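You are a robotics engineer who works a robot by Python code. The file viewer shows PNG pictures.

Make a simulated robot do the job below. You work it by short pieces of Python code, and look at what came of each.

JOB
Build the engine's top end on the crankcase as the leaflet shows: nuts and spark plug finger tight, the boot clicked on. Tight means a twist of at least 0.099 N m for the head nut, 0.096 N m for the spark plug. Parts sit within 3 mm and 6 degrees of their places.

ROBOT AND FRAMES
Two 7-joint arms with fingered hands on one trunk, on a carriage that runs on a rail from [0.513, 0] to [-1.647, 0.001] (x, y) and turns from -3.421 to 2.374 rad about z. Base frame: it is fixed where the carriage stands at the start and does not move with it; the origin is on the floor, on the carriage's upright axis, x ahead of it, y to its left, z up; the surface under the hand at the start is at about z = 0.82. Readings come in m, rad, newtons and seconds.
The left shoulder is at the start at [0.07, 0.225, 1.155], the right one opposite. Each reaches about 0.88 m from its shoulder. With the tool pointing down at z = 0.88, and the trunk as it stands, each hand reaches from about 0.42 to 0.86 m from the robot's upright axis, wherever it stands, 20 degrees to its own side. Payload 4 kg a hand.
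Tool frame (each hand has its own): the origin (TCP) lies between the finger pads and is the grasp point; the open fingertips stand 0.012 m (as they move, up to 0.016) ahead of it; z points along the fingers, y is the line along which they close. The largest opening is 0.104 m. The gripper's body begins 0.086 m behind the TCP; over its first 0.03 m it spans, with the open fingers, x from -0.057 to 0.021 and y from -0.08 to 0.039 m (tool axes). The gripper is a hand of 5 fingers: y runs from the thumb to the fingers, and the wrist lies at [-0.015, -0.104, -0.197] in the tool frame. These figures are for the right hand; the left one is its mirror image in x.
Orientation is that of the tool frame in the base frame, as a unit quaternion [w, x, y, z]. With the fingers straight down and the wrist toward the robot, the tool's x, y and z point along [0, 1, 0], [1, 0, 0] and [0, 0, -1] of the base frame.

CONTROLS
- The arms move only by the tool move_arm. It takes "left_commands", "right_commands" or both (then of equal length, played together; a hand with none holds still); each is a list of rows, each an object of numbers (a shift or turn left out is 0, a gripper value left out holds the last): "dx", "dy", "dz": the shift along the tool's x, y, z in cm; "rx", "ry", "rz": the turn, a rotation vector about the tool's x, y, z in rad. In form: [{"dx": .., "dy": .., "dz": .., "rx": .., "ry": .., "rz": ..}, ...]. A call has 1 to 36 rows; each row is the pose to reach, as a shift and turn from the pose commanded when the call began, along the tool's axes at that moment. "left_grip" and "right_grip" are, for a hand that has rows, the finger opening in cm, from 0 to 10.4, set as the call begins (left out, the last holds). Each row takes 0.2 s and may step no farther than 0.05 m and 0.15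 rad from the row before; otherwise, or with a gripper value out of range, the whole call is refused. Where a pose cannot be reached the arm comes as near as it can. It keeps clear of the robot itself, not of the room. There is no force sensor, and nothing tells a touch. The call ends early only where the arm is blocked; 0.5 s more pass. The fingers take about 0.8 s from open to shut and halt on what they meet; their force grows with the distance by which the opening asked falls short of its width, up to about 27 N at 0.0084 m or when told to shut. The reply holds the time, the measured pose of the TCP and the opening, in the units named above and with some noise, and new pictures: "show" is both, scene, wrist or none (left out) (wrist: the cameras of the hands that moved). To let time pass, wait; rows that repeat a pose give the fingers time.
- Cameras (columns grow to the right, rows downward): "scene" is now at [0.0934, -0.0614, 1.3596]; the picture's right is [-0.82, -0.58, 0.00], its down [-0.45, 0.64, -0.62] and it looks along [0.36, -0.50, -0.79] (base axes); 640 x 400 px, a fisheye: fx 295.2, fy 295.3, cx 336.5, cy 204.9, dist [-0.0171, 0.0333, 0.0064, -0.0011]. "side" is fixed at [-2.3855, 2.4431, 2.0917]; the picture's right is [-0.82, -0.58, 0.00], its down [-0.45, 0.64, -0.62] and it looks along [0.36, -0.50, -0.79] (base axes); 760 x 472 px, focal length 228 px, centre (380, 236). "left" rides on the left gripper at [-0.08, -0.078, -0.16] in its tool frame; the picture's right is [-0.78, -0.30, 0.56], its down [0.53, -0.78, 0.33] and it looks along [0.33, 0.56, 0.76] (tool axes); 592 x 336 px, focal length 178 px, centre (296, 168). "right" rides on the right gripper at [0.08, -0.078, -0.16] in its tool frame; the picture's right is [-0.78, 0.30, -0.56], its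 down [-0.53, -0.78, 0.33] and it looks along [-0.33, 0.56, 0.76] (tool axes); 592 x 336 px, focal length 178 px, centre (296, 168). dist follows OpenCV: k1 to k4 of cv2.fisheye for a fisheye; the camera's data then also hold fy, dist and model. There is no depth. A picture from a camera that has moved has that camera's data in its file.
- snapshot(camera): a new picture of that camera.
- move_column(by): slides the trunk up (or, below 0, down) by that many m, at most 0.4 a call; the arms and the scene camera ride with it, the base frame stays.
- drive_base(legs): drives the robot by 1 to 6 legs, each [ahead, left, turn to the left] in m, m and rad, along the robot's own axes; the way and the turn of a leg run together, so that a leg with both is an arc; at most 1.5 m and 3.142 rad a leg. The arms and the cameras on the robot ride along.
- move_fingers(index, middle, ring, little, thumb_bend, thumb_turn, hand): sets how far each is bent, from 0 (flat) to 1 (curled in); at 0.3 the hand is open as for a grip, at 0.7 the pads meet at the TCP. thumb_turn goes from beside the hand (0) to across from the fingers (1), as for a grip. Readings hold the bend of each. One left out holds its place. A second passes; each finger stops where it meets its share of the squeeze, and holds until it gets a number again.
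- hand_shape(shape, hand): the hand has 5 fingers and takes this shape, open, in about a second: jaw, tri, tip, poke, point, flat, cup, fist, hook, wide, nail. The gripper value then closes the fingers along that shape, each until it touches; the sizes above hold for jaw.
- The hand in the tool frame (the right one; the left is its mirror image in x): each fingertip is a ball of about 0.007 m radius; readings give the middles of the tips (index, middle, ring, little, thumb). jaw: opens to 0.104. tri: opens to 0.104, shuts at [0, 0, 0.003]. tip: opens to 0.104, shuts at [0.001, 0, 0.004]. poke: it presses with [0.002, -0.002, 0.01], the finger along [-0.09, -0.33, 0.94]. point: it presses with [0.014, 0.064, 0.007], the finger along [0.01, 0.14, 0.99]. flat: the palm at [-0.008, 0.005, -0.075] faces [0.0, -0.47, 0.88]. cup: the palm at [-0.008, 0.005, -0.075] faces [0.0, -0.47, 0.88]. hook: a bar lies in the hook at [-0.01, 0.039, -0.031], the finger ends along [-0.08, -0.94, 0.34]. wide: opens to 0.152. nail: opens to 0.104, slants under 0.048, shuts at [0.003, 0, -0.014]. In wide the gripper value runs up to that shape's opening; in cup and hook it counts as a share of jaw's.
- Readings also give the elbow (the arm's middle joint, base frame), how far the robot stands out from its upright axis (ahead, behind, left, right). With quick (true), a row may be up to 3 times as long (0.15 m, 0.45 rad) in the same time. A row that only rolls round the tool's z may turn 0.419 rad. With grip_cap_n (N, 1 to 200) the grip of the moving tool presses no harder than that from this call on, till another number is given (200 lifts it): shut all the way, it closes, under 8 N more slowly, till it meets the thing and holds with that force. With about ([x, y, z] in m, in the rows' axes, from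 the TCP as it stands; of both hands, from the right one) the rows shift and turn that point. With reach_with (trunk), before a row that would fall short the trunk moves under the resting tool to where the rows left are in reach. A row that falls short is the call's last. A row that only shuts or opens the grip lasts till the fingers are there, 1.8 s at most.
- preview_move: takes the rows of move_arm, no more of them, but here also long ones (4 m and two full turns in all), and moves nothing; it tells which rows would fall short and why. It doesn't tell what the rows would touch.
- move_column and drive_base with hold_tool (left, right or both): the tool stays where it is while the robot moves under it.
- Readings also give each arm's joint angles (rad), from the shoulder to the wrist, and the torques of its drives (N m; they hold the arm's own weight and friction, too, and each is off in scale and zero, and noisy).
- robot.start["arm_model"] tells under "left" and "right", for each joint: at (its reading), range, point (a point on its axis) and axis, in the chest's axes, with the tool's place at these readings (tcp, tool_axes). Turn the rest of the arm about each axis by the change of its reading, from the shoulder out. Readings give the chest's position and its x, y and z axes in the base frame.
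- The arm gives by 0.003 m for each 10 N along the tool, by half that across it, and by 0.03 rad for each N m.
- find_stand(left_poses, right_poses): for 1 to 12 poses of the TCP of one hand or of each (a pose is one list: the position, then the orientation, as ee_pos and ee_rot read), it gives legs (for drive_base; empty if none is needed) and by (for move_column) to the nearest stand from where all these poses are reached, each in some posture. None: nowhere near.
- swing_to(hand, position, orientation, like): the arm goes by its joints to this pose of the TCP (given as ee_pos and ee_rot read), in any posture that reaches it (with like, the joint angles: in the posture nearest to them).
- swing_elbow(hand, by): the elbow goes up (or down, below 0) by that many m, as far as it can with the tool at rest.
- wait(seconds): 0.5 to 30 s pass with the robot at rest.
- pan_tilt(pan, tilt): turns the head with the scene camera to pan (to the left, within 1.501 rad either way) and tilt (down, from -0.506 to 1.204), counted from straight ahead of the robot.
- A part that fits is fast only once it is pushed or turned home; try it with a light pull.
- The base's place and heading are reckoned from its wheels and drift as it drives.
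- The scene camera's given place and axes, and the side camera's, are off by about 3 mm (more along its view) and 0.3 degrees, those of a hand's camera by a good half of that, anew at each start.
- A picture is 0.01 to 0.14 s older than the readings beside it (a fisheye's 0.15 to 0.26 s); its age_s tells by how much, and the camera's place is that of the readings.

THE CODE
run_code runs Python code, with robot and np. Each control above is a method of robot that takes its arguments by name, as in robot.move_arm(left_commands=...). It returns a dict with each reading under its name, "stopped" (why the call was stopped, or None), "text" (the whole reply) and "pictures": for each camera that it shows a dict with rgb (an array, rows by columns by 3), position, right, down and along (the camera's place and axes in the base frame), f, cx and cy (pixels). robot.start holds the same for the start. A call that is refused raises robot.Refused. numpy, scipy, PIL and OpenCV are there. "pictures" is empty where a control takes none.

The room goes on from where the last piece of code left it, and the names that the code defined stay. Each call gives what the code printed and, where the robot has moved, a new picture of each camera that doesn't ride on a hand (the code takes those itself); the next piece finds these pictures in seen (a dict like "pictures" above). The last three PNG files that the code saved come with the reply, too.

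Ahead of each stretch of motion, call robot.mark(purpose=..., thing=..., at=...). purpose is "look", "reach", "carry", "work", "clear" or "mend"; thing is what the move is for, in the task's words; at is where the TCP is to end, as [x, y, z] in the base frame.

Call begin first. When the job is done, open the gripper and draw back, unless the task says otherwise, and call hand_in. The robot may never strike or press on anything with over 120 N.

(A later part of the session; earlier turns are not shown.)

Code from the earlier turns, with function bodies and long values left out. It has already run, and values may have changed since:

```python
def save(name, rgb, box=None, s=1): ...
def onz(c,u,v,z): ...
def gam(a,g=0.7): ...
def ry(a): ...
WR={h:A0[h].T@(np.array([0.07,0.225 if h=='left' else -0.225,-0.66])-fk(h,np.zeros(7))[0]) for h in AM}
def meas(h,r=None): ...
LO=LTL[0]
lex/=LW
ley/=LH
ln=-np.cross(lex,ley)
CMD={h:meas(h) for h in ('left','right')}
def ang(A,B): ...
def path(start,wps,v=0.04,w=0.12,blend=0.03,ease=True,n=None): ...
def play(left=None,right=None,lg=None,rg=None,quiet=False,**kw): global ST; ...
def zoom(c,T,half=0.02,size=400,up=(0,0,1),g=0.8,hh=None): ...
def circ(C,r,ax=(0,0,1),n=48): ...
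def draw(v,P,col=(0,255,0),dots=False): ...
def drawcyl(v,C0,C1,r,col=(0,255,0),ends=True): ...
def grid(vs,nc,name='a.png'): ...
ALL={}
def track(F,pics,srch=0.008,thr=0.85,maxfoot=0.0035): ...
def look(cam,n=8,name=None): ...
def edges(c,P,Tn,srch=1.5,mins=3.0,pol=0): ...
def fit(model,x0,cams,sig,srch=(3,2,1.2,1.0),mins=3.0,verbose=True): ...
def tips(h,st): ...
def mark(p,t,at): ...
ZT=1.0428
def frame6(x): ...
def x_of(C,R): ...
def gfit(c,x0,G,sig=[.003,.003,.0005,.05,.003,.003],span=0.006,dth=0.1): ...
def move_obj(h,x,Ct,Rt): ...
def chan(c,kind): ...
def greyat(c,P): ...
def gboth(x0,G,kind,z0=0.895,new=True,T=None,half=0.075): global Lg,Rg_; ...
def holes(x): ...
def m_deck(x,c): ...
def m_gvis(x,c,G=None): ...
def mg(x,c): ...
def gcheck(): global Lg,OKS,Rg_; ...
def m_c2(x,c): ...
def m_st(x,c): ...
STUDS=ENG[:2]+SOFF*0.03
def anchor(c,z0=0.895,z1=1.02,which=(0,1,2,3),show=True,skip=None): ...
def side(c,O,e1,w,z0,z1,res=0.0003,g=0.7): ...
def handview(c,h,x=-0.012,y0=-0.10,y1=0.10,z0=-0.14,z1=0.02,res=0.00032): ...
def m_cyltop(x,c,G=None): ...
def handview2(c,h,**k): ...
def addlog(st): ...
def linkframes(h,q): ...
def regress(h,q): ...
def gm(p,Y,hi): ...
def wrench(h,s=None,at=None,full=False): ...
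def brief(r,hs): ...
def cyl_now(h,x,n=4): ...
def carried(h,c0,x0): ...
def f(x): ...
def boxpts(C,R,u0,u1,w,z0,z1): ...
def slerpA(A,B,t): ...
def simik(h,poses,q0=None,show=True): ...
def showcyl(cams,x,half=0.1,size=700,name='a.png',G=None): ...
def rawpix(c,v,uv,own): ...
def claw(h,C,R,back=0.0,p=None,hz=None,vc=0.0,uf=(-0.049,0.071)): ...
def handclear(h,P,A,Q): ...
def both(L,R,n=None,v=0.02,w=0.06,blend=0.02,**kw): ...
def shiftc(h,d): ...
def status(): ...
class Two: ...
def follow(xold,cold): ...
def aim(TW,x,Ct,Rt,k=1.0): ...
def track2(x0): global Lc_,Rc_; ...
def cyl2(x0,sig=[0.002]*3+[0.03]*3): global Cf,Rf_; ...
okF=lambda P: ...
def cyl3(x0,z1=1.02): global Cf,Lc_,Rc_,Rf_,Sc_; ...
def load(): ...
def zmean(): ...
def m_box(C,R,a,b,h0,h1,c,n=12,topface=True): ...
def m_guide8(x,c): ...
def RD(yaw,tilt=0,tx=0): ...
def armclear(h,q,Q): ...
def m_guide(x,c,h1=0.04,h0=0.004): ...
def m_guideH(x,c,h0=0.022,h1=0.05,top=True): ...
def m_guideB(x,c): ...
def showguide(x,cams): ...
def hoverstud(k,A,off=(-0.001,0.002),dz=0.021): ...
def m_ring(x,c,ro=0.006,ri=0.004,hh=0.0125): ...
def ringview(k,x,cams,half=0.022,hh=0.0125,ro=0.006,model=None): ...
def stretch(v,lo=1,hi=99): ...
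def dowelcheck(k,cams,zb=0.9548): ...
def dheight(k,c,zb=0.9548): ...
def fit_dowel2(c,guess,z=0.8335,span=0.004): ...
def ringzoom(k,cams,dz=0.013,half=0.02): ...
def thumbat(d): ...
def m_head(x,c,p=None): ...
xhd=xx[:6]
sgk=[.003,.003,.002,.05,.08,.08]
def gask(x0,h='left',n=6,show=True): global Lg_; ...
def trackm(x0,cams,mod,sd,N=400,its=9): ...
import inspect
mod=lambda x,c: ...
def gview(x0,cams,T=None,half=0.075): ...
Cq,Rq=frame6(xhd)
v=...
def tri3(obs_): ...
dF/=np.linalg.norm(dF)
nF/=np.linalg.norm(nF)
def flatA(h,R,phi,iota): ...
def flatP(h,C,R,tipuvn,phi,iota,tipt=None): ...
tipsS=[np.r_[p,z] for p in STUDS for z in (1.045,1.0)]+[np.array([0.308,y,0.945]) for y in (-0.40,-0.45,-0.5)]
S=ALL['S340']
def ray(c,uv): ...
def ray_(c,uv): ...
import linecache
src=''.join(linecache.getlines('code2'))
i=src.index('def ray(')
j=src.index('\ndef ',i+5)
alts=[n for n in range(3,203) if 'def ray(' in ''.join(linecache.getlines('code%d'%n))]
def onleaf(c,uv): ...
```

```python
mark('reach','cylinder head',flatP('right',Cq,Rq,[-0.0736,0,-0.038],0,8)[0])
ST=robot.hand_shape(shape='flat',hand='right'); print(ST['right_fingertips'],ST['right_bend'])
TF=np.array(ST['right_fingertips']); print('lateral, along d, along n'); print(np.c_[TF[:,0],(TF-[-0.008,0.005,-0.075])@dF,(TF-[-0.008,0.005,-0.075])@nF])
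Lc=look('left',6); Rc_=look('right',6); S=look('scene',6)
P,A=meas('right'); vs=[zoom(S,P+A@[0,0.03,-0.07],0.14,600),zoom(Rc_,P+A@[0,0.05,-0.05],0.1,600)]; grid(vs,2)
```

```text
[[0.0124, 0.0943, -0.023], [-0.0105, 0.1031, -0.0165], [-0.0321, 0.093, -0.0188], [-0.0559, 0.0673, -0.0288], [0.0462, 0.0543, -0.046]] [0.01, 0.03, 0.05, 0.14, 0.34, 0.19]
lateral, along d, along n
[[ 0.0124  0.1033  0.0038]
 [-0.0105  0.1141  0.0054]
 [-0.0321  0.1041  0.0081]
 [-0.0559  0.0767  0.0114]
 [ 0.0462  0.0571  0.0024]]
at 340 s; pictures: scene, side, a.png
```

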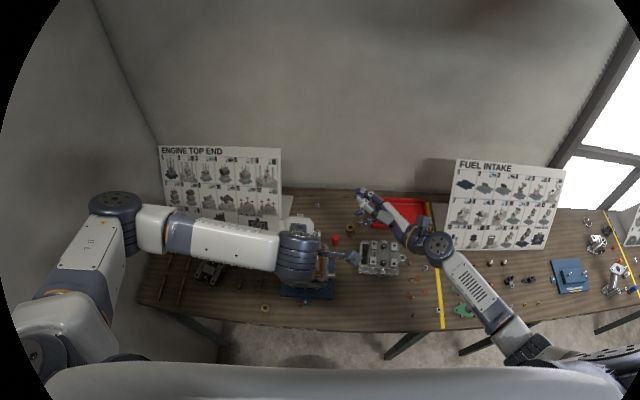

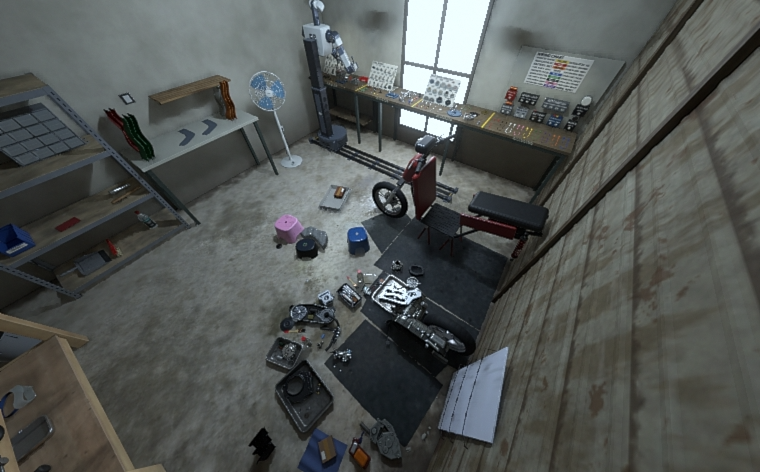

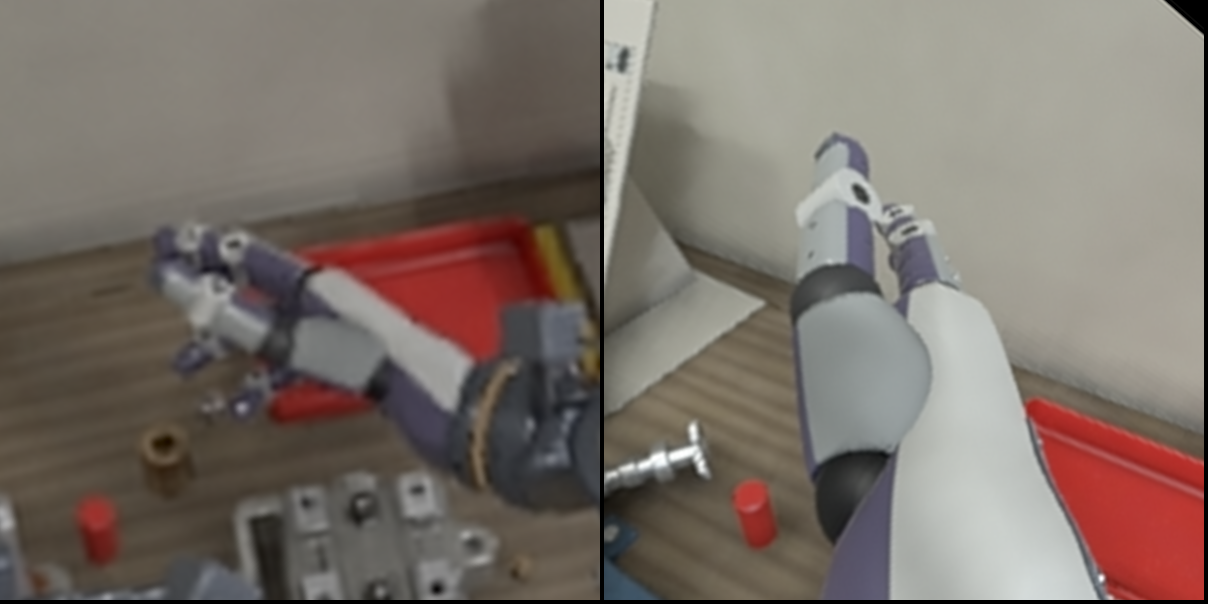

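```python
TR=np.array([0.001,0.0987,-0.0198]); TL=np.array([0.0105,0.1031,-0.0165])   # right: between index and middle; left: middle tip
def headgrip(C,R,outL=0.0,outR=0.0,dz=0.0):
    L=flatP('left',C,R,[0.078+outL,0.002,-0.041+dz],-9,8,TL); Rr=flatP('right',C,R,[-0.0711-outR,0,-0.037+dz],-8,8,TR); return L,Rr
HL,HR=headgrip(Cq,Rq,0.008,0.006,0.06)
P,A=CMD['left']; print(np.degrees(ang(A,HL[1])),np.degrees(ang(CMD['right'][1],HR[1])),HL[0],HR[0])
wl=[(P+[0,0,0.062],A),(np.array([0.30,-0.475,1.085]),slerpA(A,HL[1],0.35)),(np.array([0.215,-0.52,1.04]),slerpA(A,HL[1],0.8)),HL]
pl=path(CMD['left'],wl,0.035,0.125,0.03); n=len(pl)
pr=path(CMD['right'],[(np.array([0.13,-0.53,1.0]),slerpA(CMD['right'][1],HR[1],0.45)),HR],0.035,0.125,0.03,n=n-4); pr+= [pr[-1]]*4
print(n); ol=simik('left',pl); or_=simik('right',pr)
for i in range(n):
    Tl=pl[i][0]+np.array(ST['left_fingertips'])@pl[i][1].T; Tr=pr[i][0]+TF@pr[i][1].T
    print(i,'L clear %.3f'%min(armclear('left',ol[i,:7],Q) for Q in tipsS),'tips-stud %.3f'%min(np.linalg.norm(t-np.r_[p,min(t[2],1.045)]) for t in Tl for p in STUDS),'Rtips z %.3f'%Tr[:,2].min(),'tip-tip %.3f'%min(np.linalg.norm(a-b) for a in Tl for b in Tr),'camL',(pl[i][0]+pl[i][1]@[-0.08,-0.078,-0.16]).round(2),'camR',(pr[i][0]+pr[i][1]@[0.08,-0.078,-0.16]).round(2),'wR',(pr[i][0]+pr[i][1]@WR['right']).round(2))
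```

```text
115.58063593423334 98.96137311567408 [ 0.1818 -0.5413  0.9793] [ 0.1232 -0.5252  0.9802]
19
[[ 1.1103  0.5149 -1.7875  2.0401  0.3231 -1.6047  1.6102  0.6576 -0.3269  1.286 ]
 [ 1.1645  0.5088 -1.6774  2.0848  0.4827 -1.6832  1.6125  0.6557 -0.336   1.3024]
 [ 1.1381  0.4538 -1.5444  1.9778  0.6584 -1.6984  1.6949  0.6387 -0.3415  1.2942]
 [ 1.1078  0.4009 -1.4271  1.8625  0.805  -1.7045  1.7827  0.6222 -0.3448  1.2849]
 [ 1.0643  0.3513 -1.3319  1.7319  0.9142 -1.6806  1.8682  0.6065 -0.3444  1.2716]
 [ 1.0102  0.3031 -1.2517  1.5907  0.9977 -1.6287  1.9452  0.5909 -0.3406  1.2553]
 [ 0.9562  0.2544 -1.175   1.4549  1.0723 -1.5679  2.0193  0.5751 -0.3353  1.2395]
 [ 0.9005  0.2042 -1.1014  1.3226  1.139  -1.4948  2.0877  0.5586 -0.3282  1.2236]
 [ 0.8295  0.1431 -1.0357  1.152   1.1957 -1.3816  2.1141  0.5381 -0.3165  1.2042]
 [ 0.7822  0.0836 -0.9819  0.9963  1.2465 -1.2891  2.105   0.5181 -0.308   1.1921]] [ 0.7822  0.0836 -0.9819  0.9963  1.2465 -1.2891  2.105   0.5181 -0.308   1.1921]
[[ 0.1656  0.5136 -0.5844  1.5744  1.5527 -0.3807  0.2971 -0.1076 -0.1501  1.1309]
 [ 0.1723  0.6087 -0.5865  1.6293  1.308  -0.4558  0.7986 -0.1355 -0.1503  1.1474]
 [ 0.1741  0.6668 -0.5419  1.6513  1.225  -0.6115  1.1047 -0.1523 -0.1499  1.1591]
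 [ 0.2038  0.7124 -0.5229  1.6417  1.2248 -0.7753  1.3301 -0.1646 -0.1564  1.1707]
 [ 0.2634  0.7079 -0.5414  1.6192  1.2087 -0.9443  1.5612 -0.1626 -0.1715  1.1742]
 [ 0.332   0.6877 -0.5645  1.5675  1.2338 -1.1108  1.7498 -0.1562 -0.1896  1.1763]
 [ 0.4022  0.6568 -0.5858  1.4855  1.2846 -1.2681  1.9077 -0.1468 -0.2088  1.1781]
 [ 0.4534  0.6275 -0.5995  1.4052  1.3307 -1.3785  2.0125 -0.1379 -0.2234  1.1794]
 [ 0.4534  0.6275 -0.5995  1.4052  1.3307 -1.3785  2.0125 -0.1379 -0.2234  1.1794]
 [ 0.4534  0.6275 -0.5995  1.4052  1.3307 -1.3785  2.0125 -0.1379 -0.2234  1.1794]] [ 0.4534  0.6275 -0.5995  1.4052  1.3307 -1.3785  2.0125 -0.1379 -0.2234  1.1794]
0 L clear 0.035 tips-stud 0.030 Rtips z 0.967 tip-tip 0.182 camL [ 0.26 -0.37  1.16] camR [ 0.11 -0.46  1.15] wR [ 0.05 -0.42  1.07]
1 L clear 0.065 tips-stud 0.031 Rtips z 0.958 tip-tip 0.195 camL [ 0.26 -0.37  1.19] camR [ 0.1  -0.47  1.15] wR [ 0.03 -0.42  1.08]
2 L clear 0.080 tips-stud 0.039 Rtips z 0.950 tip-tip 0.211 camL [ 0.25 -0.39  1.22] camR [ 0.08 -0.48  1.16] wR [ 0.02 -0.43  1.09]
3 L clear 0.085 tips-stud 0.038 Rtips z 0.942 tip-tip 0.224 camL [ 0.24 -0.41  1.23] camR [ 0.07 -0.49  1.16] wR [ 0.01 -0.43  1.1 ]
4 L clear 0.087 tips-stud 0.040 Rtips z 0.936 tip-tip 0.238 camL [ 0.24 -0.43  1.24] camR [ 0.05 -0.5   1.16] wR [-0.01 -0.43  1.11]
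5 L clear 0.085 tips-stud 0.047 Rtips z 0.930 tip-tip 0.251 camL [ 0.23 -0.46  1.25] camR [ 0.03 -0.52  1.16] wR [-0.02 -0.44  1.12]
6 L clear 0.082 tips-stud 0.043 Rtips z 0.922 tip-tip 0.258 camL [ 0.23 -0.48  1.26] camR [ 0.02 -0.53  1.16] wR [-0.03 -0.44  1.13]
7 L clear 0.077 tips-stud 0.039 Rtips z 0.915 tip-tip 0.256 camL [ 0.23 -0.5   1.26] camR [ 0.02 -0.54  1.15] wR [-0.03 -0.45  1.13]
8 L clear 0.069 tips-stud 0.038 Rtips z 0.910 tip-tip 0.250 camL [ 0.23 -0.52  1.26] camR [ 0.01 -0.56  1.15] wR [-0.03 -0.46  1.14]
9 L clear 0.061 tips-stud 0.041 Rtips z 0.904 tip-tip 0.243 camL [ 0.24 -0.54  1.26] camR [ 0.01 -0.57  1.14] wR [-0.03 -0.47  1.14]
10 L clear 0.051 tips-stud 0.047 Rtips z 0.899 tip-tip 0.236 camL [ 0.24 -0.56  1.25] camR [ 0.01 -0.58  1.13] wR [-0.03 -0.48  1.15]
11 L clear 0.037 tips-stud 0.055 Rtips z 0.895 tip-tip 0.225 camL [ 0.25 -0.58  1.24] camR [ 0.   -0.59  1.13] wR [-0.03 -0.49  1.15]
12 L clear 0.024 tips-stud 0.064 Rtips z 0.892 tip-tip 0.212 camL [ 0.26 -0.6   1.23] camR [-0.   -0.6   1.11] wR [-0.03 -0.5   1.15]
13 L clear 0.018 tips-stud 0.065 Rtips z 0.891 tip-tip 0.201 camL [ 0.26 -0.61  1.21] camR [-0.   -0.61  1.1 ] wR [-0.03 -0.52  1.15]
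14 L clear 0.018 tips-stud 0.067 Rtips z 0.891 tip-tip 0.190 camL [ 0.27 -0.62  1.2 ] camR [-0.01 -0.61  1.1 ] wR [-0.03 -0.52  1.15]
15 L clear 0.020 tips-stud 0.070 Rtips z 0.891 tip-tip 0.173 camL [ 0.28 -0.63  1.17] camR [-0.01 -0.61  1.1 ] wR [-0.03 -0.52  1.15]
16 L clear 0.025 tips-stud 0.077 Rtips z 0.891 tip-tip 0.157 camL [ 0.29 -0.64  1.14] camR [-0.01 -0.61  1.1 ] wR [-0.03 -0.52  1.15]
17 L clear 0.035 tips-stud 0.088 Rtips z 0.891 tip-tip 0.140 camL [ 0.29 -0.65  1.11] camR [-0.01 -0.61  1.1 ] wR [-0.03 -0.52  1.15]
18 L clear 0.034 tips-stud 0.093 Rtips z 0.891 tip-tip 0.132 camL [ 0.3  -0.65  1.09] camR [-0.01 -0.61  1.1 ] wR [-0.03 -0.52  1.15]
at 340 s; pictures: none, as the robot has not moved
```

```python
P,A=CMD['left']
wl=[(P+[0,0,0.065],A),(np.array([0.285,-0.48,1.095]),slerpA(A,HL[1],0.33)),(np.array([0.195,-0.525,1.055]),slerpA(A,HL[1],0.78)),HL]
pl=path(CMD['left'],wl,0.035,0.125,0.03); n=len(pl)
pr=path(CMD['right'],[(np.array([0.13,-0.53,1.0]),slerpA(CMD['right'][1],HR[1],0.45)),HR],0.035,0.125,0.03,n=n-4); pr+= [pr[-1]]*4
ol=simik('left',pl,show=False); print(n,[round(min(armclear('left',ol[i,:7],Q) for Q in tipsS),3) for i in range(n)])
r=play(left=pl,right=pr)
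if not r['stopped']:
    ST=robot.hand_shape(shape='flat',hand='left'); print(ST['left_fingertips'],ST['left_bend']); print(ST['right_fingertips'],ST['right_bend'])
    Lc=look('left',12); Rc_=look('right',12); save('a.png',gam(Lc['rgb'],0.8),s=2); save('b.png',gam(Rc_['rgb'],0.8),s=2)
```

```text
19 [np.float64(0.035), np.float64(0.066), np.float64(0.083), np.float64(0.09), np.float64(0.095), np.float64(0.094), np.float64(0.094), np.float64(0.091), np.float64(0.082), np.float64(0.069), np.float64(0.057), np.float64(0.048), np.float64(0.042), np.float64(0.041), np.float64(0.035), np.float64(0.033), np.float64(0.036), np.float64(0.039), np.float64(0.034)]
t 344.7 stopped: None
  left [ 0.1818 -0.537   0.9808] err [-0.   4.3  1.5] [ 0.   0.1 -0. ] gap 0.0982 F [-1.7 -0.1 -1.5] q [0.76, 0.08, -0.95, 1.02, 1.22, -1.31, 2.11]
  right [ 0.1228 -0.5243  0.979 ] err [-0.4  0.9 -1.2] [-0.1  0.  -0.2] gap 0.0 F [ 0.3 -0.1 -0.2] q [0.44, 0.63, -0.59, 1.41, 1.32, -1.38, 2.01]
[[-0.0115, 0.092, -0.0199], [0.0109, 0.1004, -0.0143], [0.032, 0.0881, -0.0156], [0.0567, 0.0667, -0.0271], [-0.0471, 0.0531, -0.0466]] [0.02, 0.04, 0.08, 0.15, 0.32, 0.06]
[[0.0116, 0.0937, -0.022], [-0.0101, 0.1068, -0.0196], [-0.0314, 0.0974, -0.0241], [-0.0552, 0.0764, -0.0361], [0.0407, 0.0559, -0.0474]] [0.01, 0.0, 0.0, 0.0, 0.7, 0.0]
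at 346 s; pictures: scene, side, a.png, b.png
```

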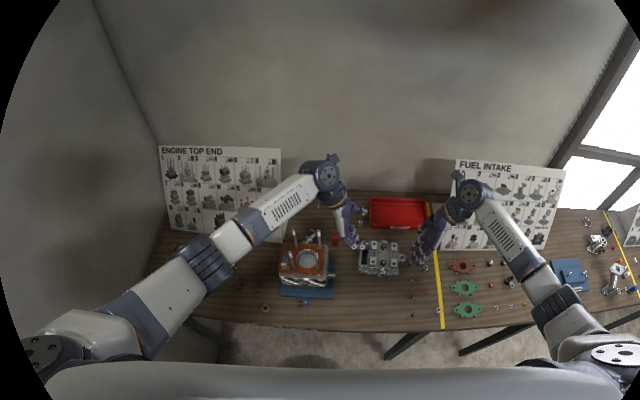

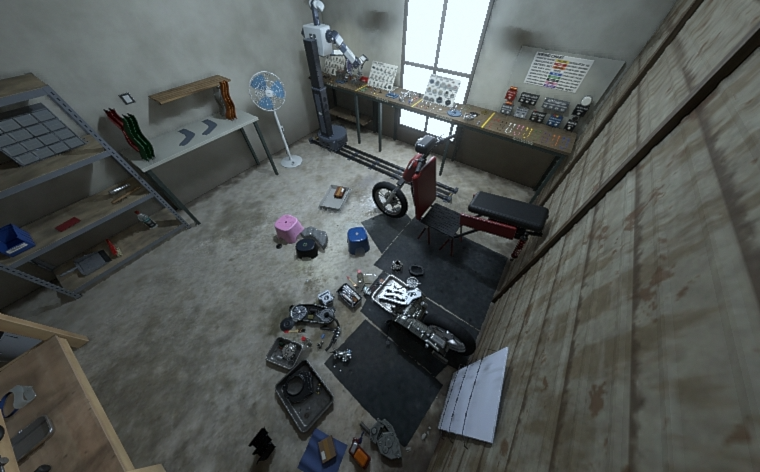

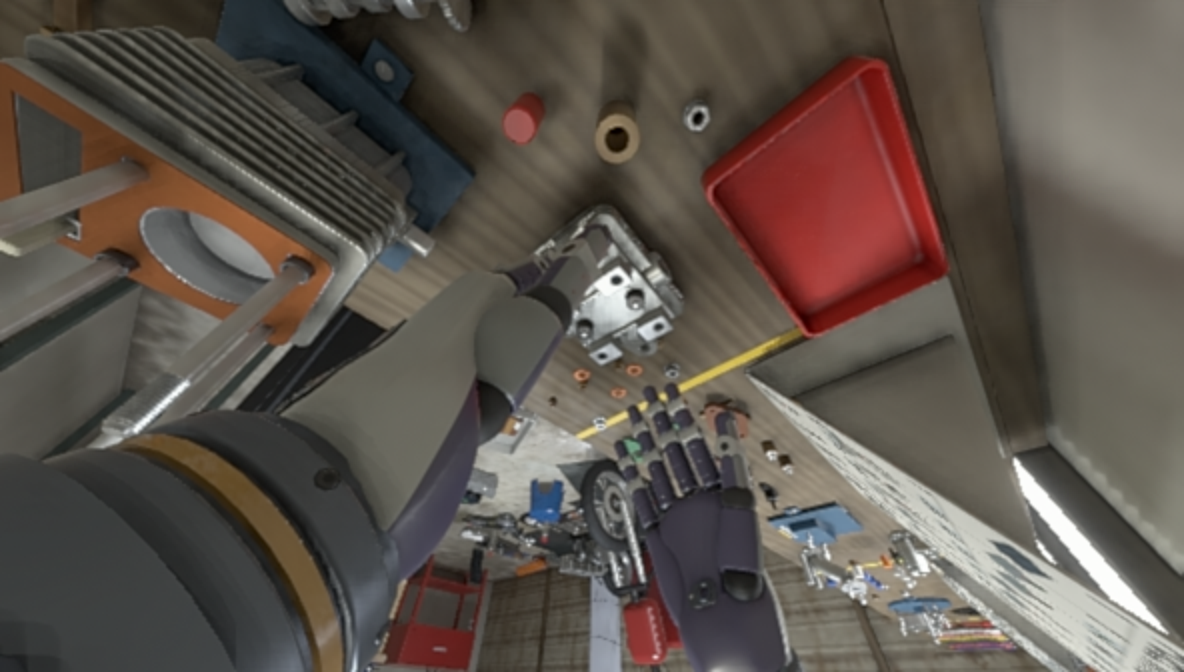

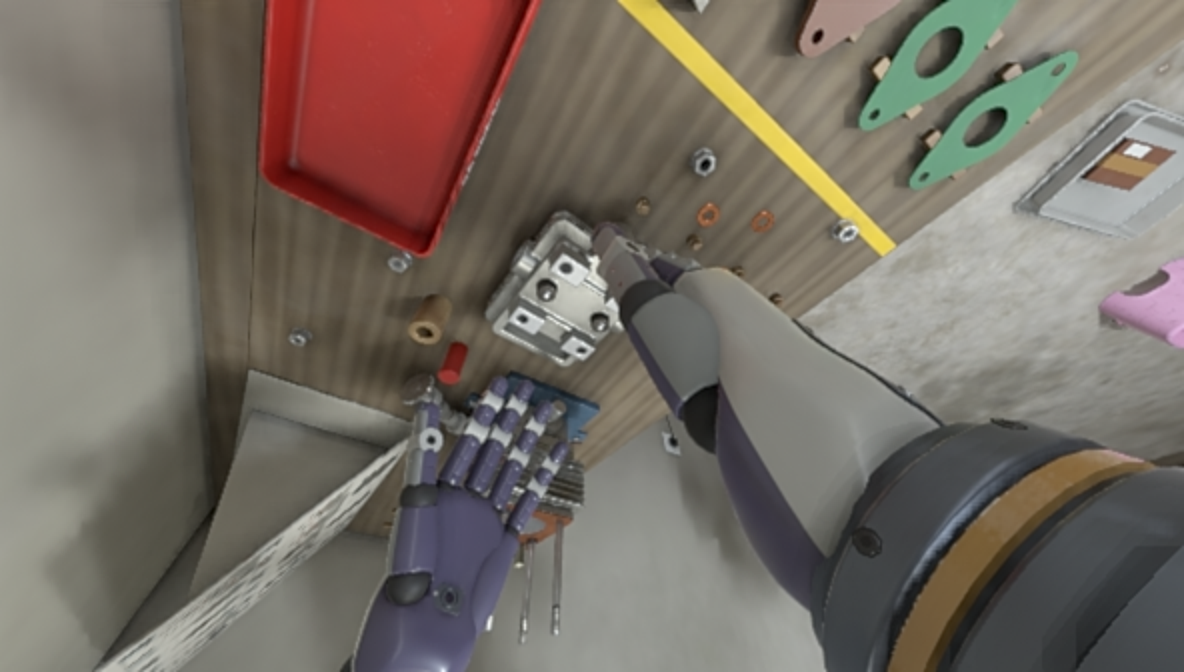

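```python
TR=np.array([0.0008,0.1002,-0.0208]); TL=np.array([0.0101,0.1068,-0.0196])
for c in (Lc,Rc_): anchor(c,0.975,1.02,skip=okF)
def hview(x0,cams,T=None,half=0.085,studs=False,sd=(.002,.002,.002,.02,.02,.02),each=True):
    out=[]; vs=[]
    for cs in ([[c] for c in cams] if each else [])+([cams] if len(cams)>1 or not each else []):
        y=fit(m_head,trackm(x0,cs,m_head,sd),cs,sgk,srch=(1.5,1.2,1),mins=2); print('   ',(y[:3]).round(4),np.degrees(y[3:6]).round(2)); out.append(y)
    for i,c in enumerate(cams):
        x=out[i] if each else out[-1]
        v=zoom(c,x0[:3]+[0,0,-0.02] if T is None else T,half,700,g=0.7); draw(v,m_head(x,c)[0],(255,0,255),dots=True)
        if studs:
            for p in STUDS: drawcyl(v,[*p,0.965],[*p,ZT],0.004,(255,255,0),ends=False); draw(v,circ([*p,ZT+0.001],0.003,n=12),(255,255,0),True)
        vs.append(v)
    grid(vs,len(vs)); return out
oh=hview(xhd,[Lc,Rc_]); print(xhd)
print(onz(Lc,309,69.5,0.865),onz(Rc_,213,164,0.865),tri3([(Lc,(309,69.5)),(Rc_,(213,164.5))]))
```

```text
anchor L362 0 4 [ 0.7 -0.1 -0.  -0.  -0.2 -0.4]
  anchor R363 3 48 [-0.4 -0.1 -0.6 -1.4 -0.2  0.5]
  fit [('L362', 86, 0.23)]
    [ 0.1456 -0.5154  0.8668] [-6.02  1.79  1.99]
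  fit [('R363', 98, 0.27)]
    [ 0.1441 -0.5172  0.8763] [-6.56 -3.77 -3.33]
  fit [('L362', 96, 0.2), ('R363', 100, 0.2)]
    [ 0.149  -0.5166  0.8724] [-4.41 -0.41 -0.09]
[ 0.1484 -0.5162  0.872  -0.0743 -0.0003  0.0008]
[ 0.2471 -0.6112  0.865 ] [ 0.2378 -0.6092  0.865 ] (array([ 0.2457, -0.6095,  0.8584]), [array([-0.5,  0.4]), array([-0.4, -0.2])])
at 346 s; pictures: a.png
```

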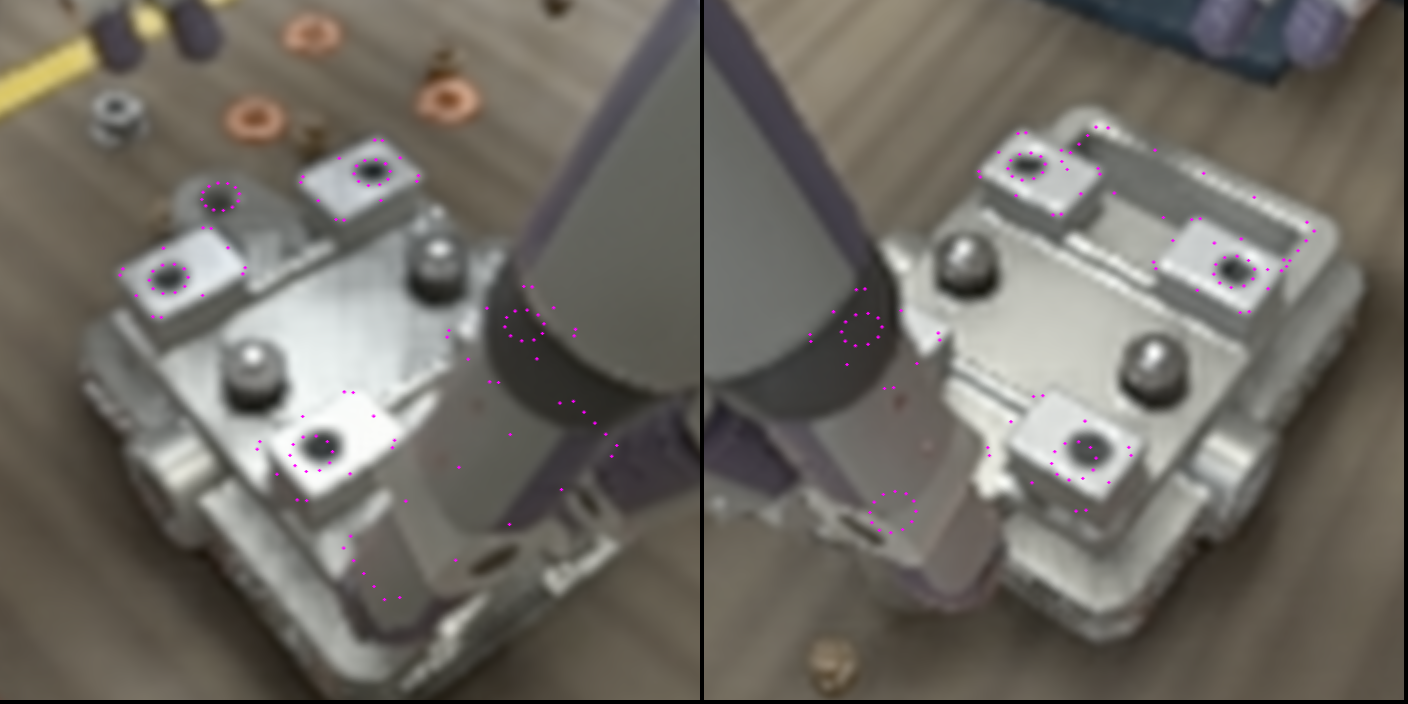

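```python
GL,GR=headgrip(Cq,Rq,0.005,0.004,0.001)
L1,R1=headgrip(Cq,Rq,0.008,0.007,0.02)
r=both([L1,GL],[R1,GR],n=7)
def htips(C=Cq,R=Rq):
    for h in ('left','right'): print(h,((tips(h,ST)-C)@R*1000).round(1).tolist(),ST[h+'_bend'],'F',wrench(h).round(1))
htips()
Lc=look('left',12); Rc_=look('right',12)
vs=[zoom(Lc,Cq+Rq@[-0.05,0,-0.02],0.07,700,g=0.6),zoom(Rc_,Cq+Rq@[0.05,0,-0.02],0.07,700,g=0.6)]; grid(vs,2)
```

```text
t 347.5 stopped: None
  left [ 0.1745 -0.5373  0.9241] err [-0.1  3.5  1.3] [ 0.   0.  -0.2] gap 0.0 F [-0.4  0.1 -0.4] q [0.74, -0.01, -0.95, 0.78, 1.21, -1.21, 1.95]
  right [ 0.1276 -0.5254  0.9215] err [ 1.   0.4 -0.7] [-0.2  0.  -0. ] gap 0.0 F [-0.5  0.1  0.1] q [0.44, 0.55, -0.61, 1.23, 1.29, -1.3, 1.88]
left [[78.5, -17.8, -29.0], [81.9, 4.6, -38.3], [83.4, 26.6, -25.9], [87.0, 44.0, 2.7], [90.6, -52.6, 10.0]] [0.02, 0.0, 0.0, 0.0, 0.7, 0.0] F [-0.4  0.1 -0.4]
right [[-73.0, -11.4, -31.7], [-75.3, 11.9, -41.8], [-76.2, 31.6, -28.6], [-80.3, 52.0, -1.8], [-83.9, -46.2, 8.2]] [0.0, 0.0, 0.0, 0.0, 0.7, 0.0] F [-0.5  0.1  0.1]
at 348 s; pictures: scene, side, a.png
```

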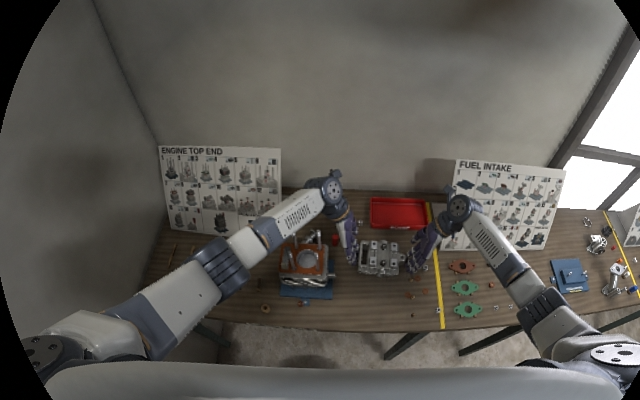

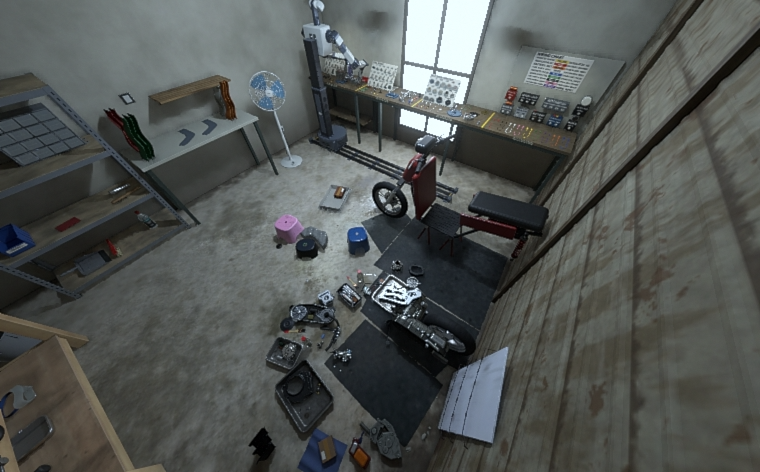

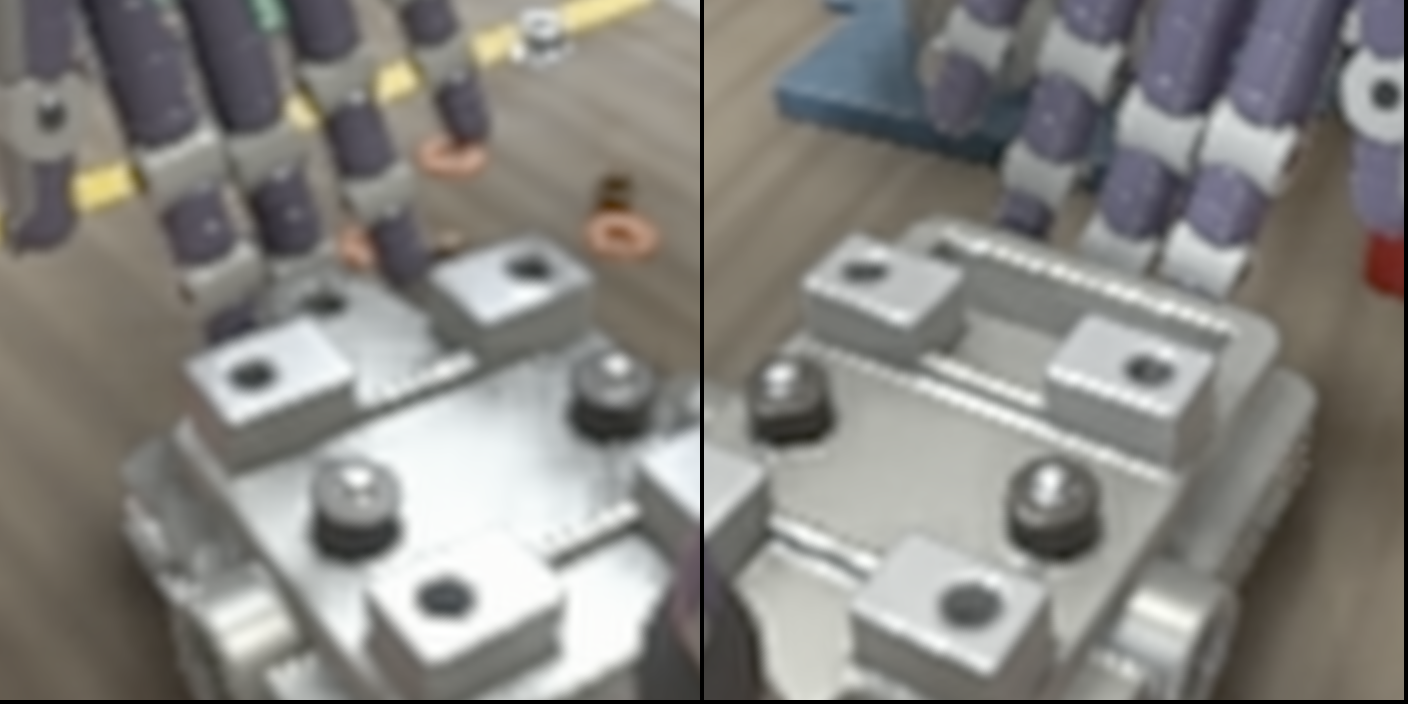

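```python
mark('work','cylinder head',CMD['right'][0])
TW=Two(Cq,Rq); p,a=TW.rel['left']; TW.rel['left']=(p+[0,-0.001,-0.003],a)
r=TW.go([(Cq,Rq)],sq=0.0095,n=4,sqn=4); htips(); print('full',wrench('left',full=True).round(2),wrench('right',full=True).round(2))
print('at tips',wrench('left',at=TL).round(1),wrench('right',at=TR).round(1))
```

```text
t 348.9 stopped: None
  left [ 0.1656 -0.5395  0.9203] err [0.6 1.5 0.5] [-0.  -0.6 -0.2] gap 0.0961 F [-3.6 -0.1 -0.2] q [0.8, -0.02, -1.07, 0.72, 1.31, -1.15, 1.96]
  right [ 0.1347 -0.526   0.9211] err [-1.3  0.6 -1.1] [-0.3  0.4 -0.2] gap 0.0 F [ 2.9 -0.1  0.1] q [0.44, 0.53, -0.62, 1.24, 1.27, -1.3, 1.91]
rows 4
left [[78.1, -20.8, -34.6], [77.3, 3.1, -42.4], [78.1, 23.2, -29.1], [78.9, 41.1, -0.5], [82.3, -55.5, 6.8]] [0.0, 0.0, 0.0, 0.0, 0.7, 0.0] F [-3.6 -0.1 -0.2]
right [[-68.6, -11.3, -33.5], [-69.5, 12.6, -41.7], [-69.6, 31.5, -28.7], [-73.4, 51.9, -1.9], [-77.1, -46.2, 8.3]] [0.0, 0.0, 0.0, 0.0, 0.7, 0.0] F [ 2.9 -0.1  0.1]
full [-4.82 -3.87 -2.7   0.7   0.27 -0.6 ] [ 2.72 -1.41 -0.82  0.19 -0.21  0.22]
at tips [-2.9 -0.  -0.5] [ 2.5 -0.2 -0.4]
at 349 s; pictures: scene, side
```

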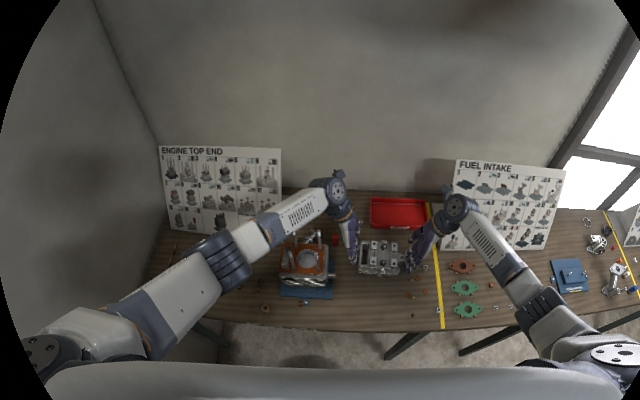

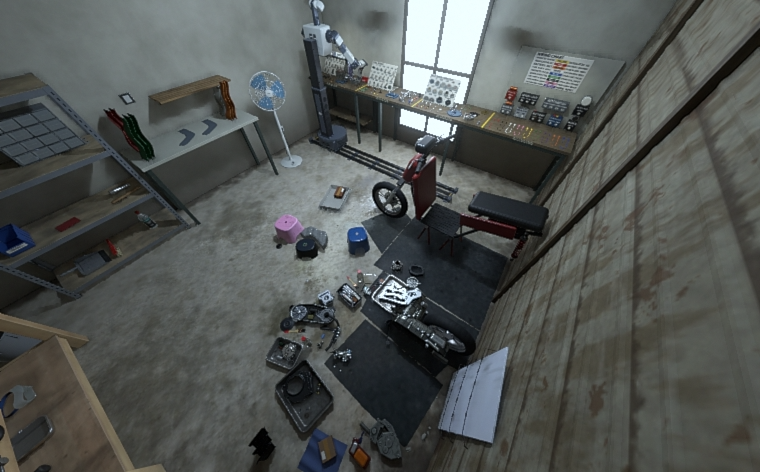

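```python
def ftab():
    for h in ('left','right'):
        T=np.array(ST[h+'_fingertips']); print(h,'n',(((T-[0,0.005,-0.075])@nF)*1000).round(1),'F',wrench(h,at=TL if h=='left' else TR).round(1),'tq',ST[h+'_joint torques'][4:])
ftab()
def hands2(s,C,R,sq,roll):
    out={}
    for h,sg,t in (('left',-1,TL),('right',1,TR)):
        p,a=s.rel[h]; p=p+[sg*sq,0,0]
        piv=p+a@t; Q=ry(-sg*np.radians(roll)); out[h]=(C+R@(piv+Q@(p-piv)),R@Q@a)
    return out
class TwoF(Two):
    hands=hands2
TWo=TW; TW=TwoF(Cq,Rq); TW.rel=TWo.rel; TW.sq=TWo.sq
print(TW.hands(Cq,Rq,0.016,2)['left'][1]@dF, TW.hands(Cq,Rq,0.016,0)['left'][1]@dF)
r=TW.go([(Cq,Rq)],sq=0.018,roll=1.8,n=3,sqn=3); htips(); ftab()
```

```text
left n [-0.8 -1.5 -0.9  1.6  0.9] F [-2.9 -0.  -0.5] tq [1.09, 0.57, -0.09]
right n [2.6 0.2 1.4 0.7 0.4] F [ 2.5 -0.2 -0.4] tq [1.09, 0.22, 0.08]
[-0.162   0.1671 -0.9725] [-0.128   0.1646 -0.978 ]
t 350.0 stopped: None
  left [ 0.1635 -0.5401  0.9205] err [ 4.1  0.5 -1. ] [ 0.2 -1.3 -0.4] gap 0.0 F [-9.2 -0.6 -1.5] q [0.82, -0.02, -1.12, 0.69, 1.39, -1.13, 1.93]
  right [ 0.1424 -0.5276  0.9225] err [ 0.6 -0.6 -1.3] [0.1 0.9 0.2] gap 0.0 F [ 3.9 -1.3  1. ] q [0.44, 0.52, -0.62, 1.22, 1.29, -1.3, 1.88]
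rows 3
left [[73.5, -21.9, -36.2], [74.5, 1.8, -43.8], [73.3, 21.7, -29.1], [76.1, 40.4, -1.2], [79.3, -56.3, 5.7]] [0.0, 0.0, 0.0, 0.0, 0.7, 0.0] F [-9.2 -0.6 -1.5]
right [[-70.8, -13.1, -35.4], [-63.8, 15.0, -41.7], [-60.2, 30.7, -28.3], [-64.8, 50.9, -1.4], [-68.1, -47.3, 8.0]] [0.0, 0.0, 0.0, 0.0, 0.7, 0.0] F [ 3.9 -1.3  1. ]
left n [ 0.  -2.5  0.5  1.6  0.9] F [-7.5  0.  -2.6] tq [1.88, 1.06, -0.14]
right n [-9.4 -4.   1.4  0.7  0.4] F [ 3.5 -1.6 -0.2] tq [1.41, 0.69, -0.01]
at 350 s; pictures: scene, side
```

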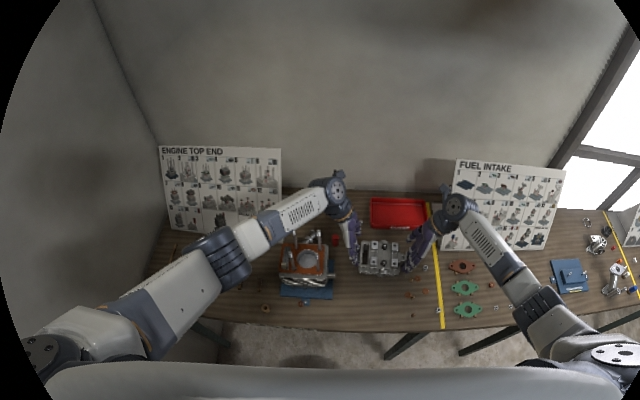

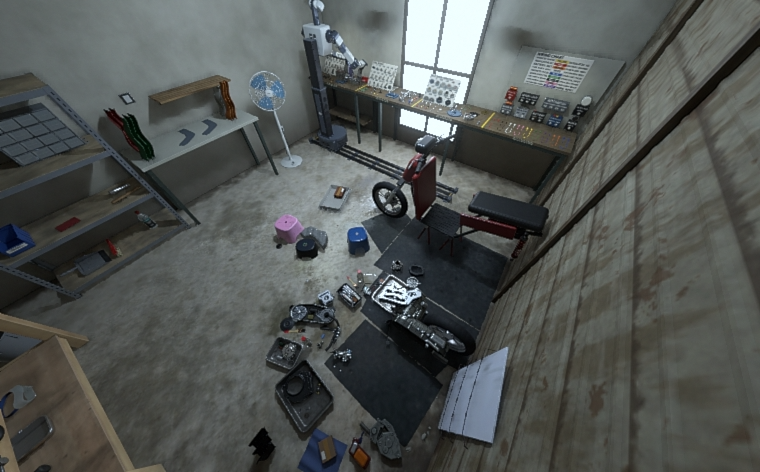

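```python
Lc0,Rc0=Lc,Rc_
Lc=look('left',16); Rc_=look('right',16); S=look('scene',16)
x=fit(m_head,xhd,[Lc,Rc_],sgk,srch=(3,2,1.5,1.2,1),mins=2); print(x[:3],np.degrees(x[3:]))
x0_=fit(m_head,xhd,[Lc0,Rc0],sgk,srch=(2,1.5,1.2,1),mins=2); print(x0_[:3],np.degrees(x0_[3:]))
vs=[zoom(Lc,Cq+Rq@[-0.05,0,0.0],0.075,620,g=0.6),zoom(Rc_,Cq+Rq@[0.05,0,0.0],0.075,620,g=0.6),zoom(S,Cq+Rq@[0.0,0,0.02],0.13,620,g=0.7)]
for v,c in zip(vs[:2],(Lc,Rc_)): draw(v,m_head(x,c)[0],dots=True)
grid(vs,3); print(ST['left_fingertips'],ST['right_fingertips'])
```

```text
fit [('L366', 90, 0.26), ('R367', 86, 0.24)]
[ 0.145  -0.5173  0.8733] [-1.9675  0.0011 -0.9391]
  fit [('L364', 99, 0.19), ('R365', 90, 0.43)]
[ 0.1478 -0.518   0.8736] [-4.0888 -0.2816 -0.5209]
[[-0.0123, 0.098, -0.0253], [0.0099, 0.109, -0.0223], [0.0319, 0.0979, -0.0248], [0.0548, 0.0756, -0.0355], [-0.0395, 0.0559, -0.0468]] [[0.0129, 0.1018, -0.034], [-0.014, 0.1091, -0.0239], [-0.0314, 0.0974, -0.0241], [-0.0552, 0.0764, -0.0361], [0.0407, 0.0559, -0.0474]]
at 350 s; pictures: a.png
```

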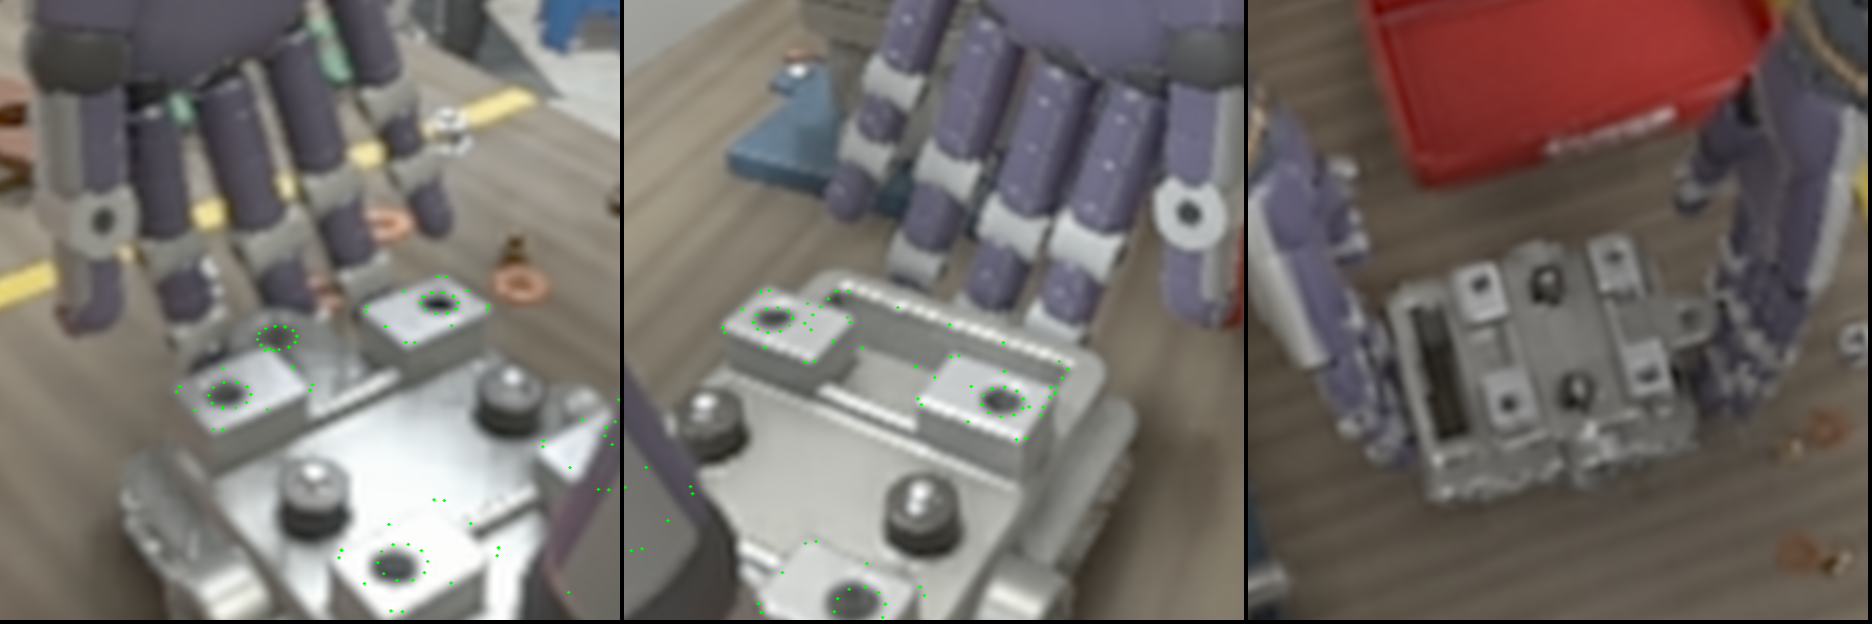

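```python
ST=robot.move_fingers(index=0.10,middle=0.10,hand='right'); htips(); ftab(); print([l for l in ST['text'].split('\n') if 'fingertips' not in l][:3])
```

```text
left [[72.5, -21.4, -33.6], [70.9, 1.8, -43.7], [70.6, 21.2, -29.6], [76.0, 40.7, -1.2], [79.4, -56.0, 5.6]] [0.0, 0.0, 0.0, 0.0, 0.7, 0.0] F [-8.1 -0.1  0.1]
right [[-74.4, -13.4, -36.7], [-59.0, 11.9, -40.1], [-62.3, 30.0, -28.7], [-66.8, 50.4, -1.9], [-70.3, -47.8, 8.0]] [0.0, 0.01, 0.0, 0.0, 0.7, 0.0] F [ 5.9 -1.5 -0.2]
left n [1.4 1.1 3.1 1.6 0.9] F [-6.7  0.2 -0.6] tq [1.89, 0.91, -0.12]
right n [-11.1   3.1   1.4   0.7   0.4] F [ 4.7 -1.3 -1. ] tq [1.44, 0.59, 0.04]
['t: 351.6', 'left_ee_pos: [0.1635, -0.5399, 0.9204]', 'left_ee_rot: [-0.467, 0.567, 0.586, -0.341]']
at 352 s; pictures: scene, side
```

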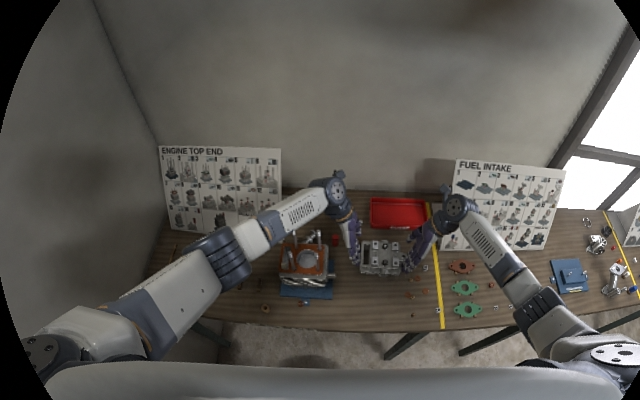

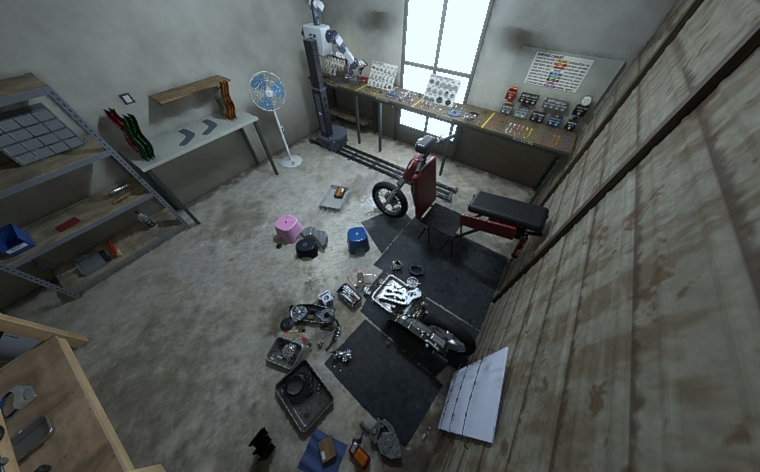

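```python
Lc=look('left',16); Rc_=look('right',16)
x=fit(m_head,trackm(x,[Lc,Rc_],m_head,(.002,.002,.001,.03,.01,.01)),[Lc,Rc_],sgk,srch=(2,1.5,1.2,1),mins=2); print(x[:3],np.degrees(x[3:])); xh1=x
C1,R1=frame6(np.r_[x[:2],0.872,x[3],0,0]); htips(C1,R1)
vs=[stretch(zoom(Lc,C1+R1@[0.0,-0.05,-0.028],0.05,620,g=0.6),0.5,99),stretch(zoom(Rc_,C1+R1@[0.0,-0.05,-0.028],0.05,620,g=0.6),0.5,99),stretch(zoom(ALL['L287'],Cq+Rq@[0.05,0.02,-0.03],0.06,620,g=0.6),0.5,99)]
vs+=[stretch(zoom(ALL['L362'],Cq+Rq@[0.05,-0.03,-0.03],0.06,620,g=0.6),0.5,99),stretch(zoom(ALL['R363'],Cq+Rq@[-0.04,-0.04,-0.03],0.06,620,g=0.6),0.5,99),stretch(zoom(ALL['R308'],Cq+Rq@[-0.04,0.02,-0.03],0.05,620,g=0.6),0.5,99)]
grid(vs,3)
# what the log of the cylinder says
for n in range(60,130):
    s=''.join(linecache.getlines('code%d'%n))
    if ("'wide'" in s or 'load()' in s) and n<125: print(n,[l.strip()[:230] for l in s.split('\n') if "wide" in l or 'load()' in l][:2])
```

```text
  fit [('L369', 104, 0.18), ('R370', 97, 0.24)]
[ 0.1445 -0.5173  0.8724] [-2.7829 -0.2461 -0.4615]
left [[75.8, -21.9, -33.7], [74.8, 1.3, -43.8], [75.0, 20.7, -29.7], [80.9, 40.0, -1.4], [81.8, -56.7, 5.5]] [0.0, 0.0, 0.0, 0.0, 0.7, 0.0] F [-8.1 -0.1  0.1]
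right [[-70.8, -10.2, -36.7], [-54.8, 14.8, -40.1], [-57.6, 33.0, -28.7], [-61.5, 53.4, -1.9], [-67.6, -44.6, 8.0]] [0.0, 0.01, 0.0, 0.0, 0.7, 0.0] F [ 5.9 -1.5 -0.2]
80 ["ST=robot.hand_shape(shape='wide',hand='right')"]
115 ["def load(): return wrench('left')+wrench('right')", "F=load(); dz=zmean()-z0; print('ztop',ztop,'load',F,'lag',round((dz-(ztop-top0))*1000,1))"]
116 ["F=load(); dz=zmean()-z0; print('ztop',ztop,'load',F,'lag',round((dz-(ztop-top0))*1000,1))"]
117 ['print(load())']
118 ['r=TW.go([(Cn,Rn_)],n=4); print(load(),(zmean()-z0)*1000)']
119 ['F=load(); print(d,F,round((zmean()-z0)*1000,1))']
at 352 s; pictures: a.png
```

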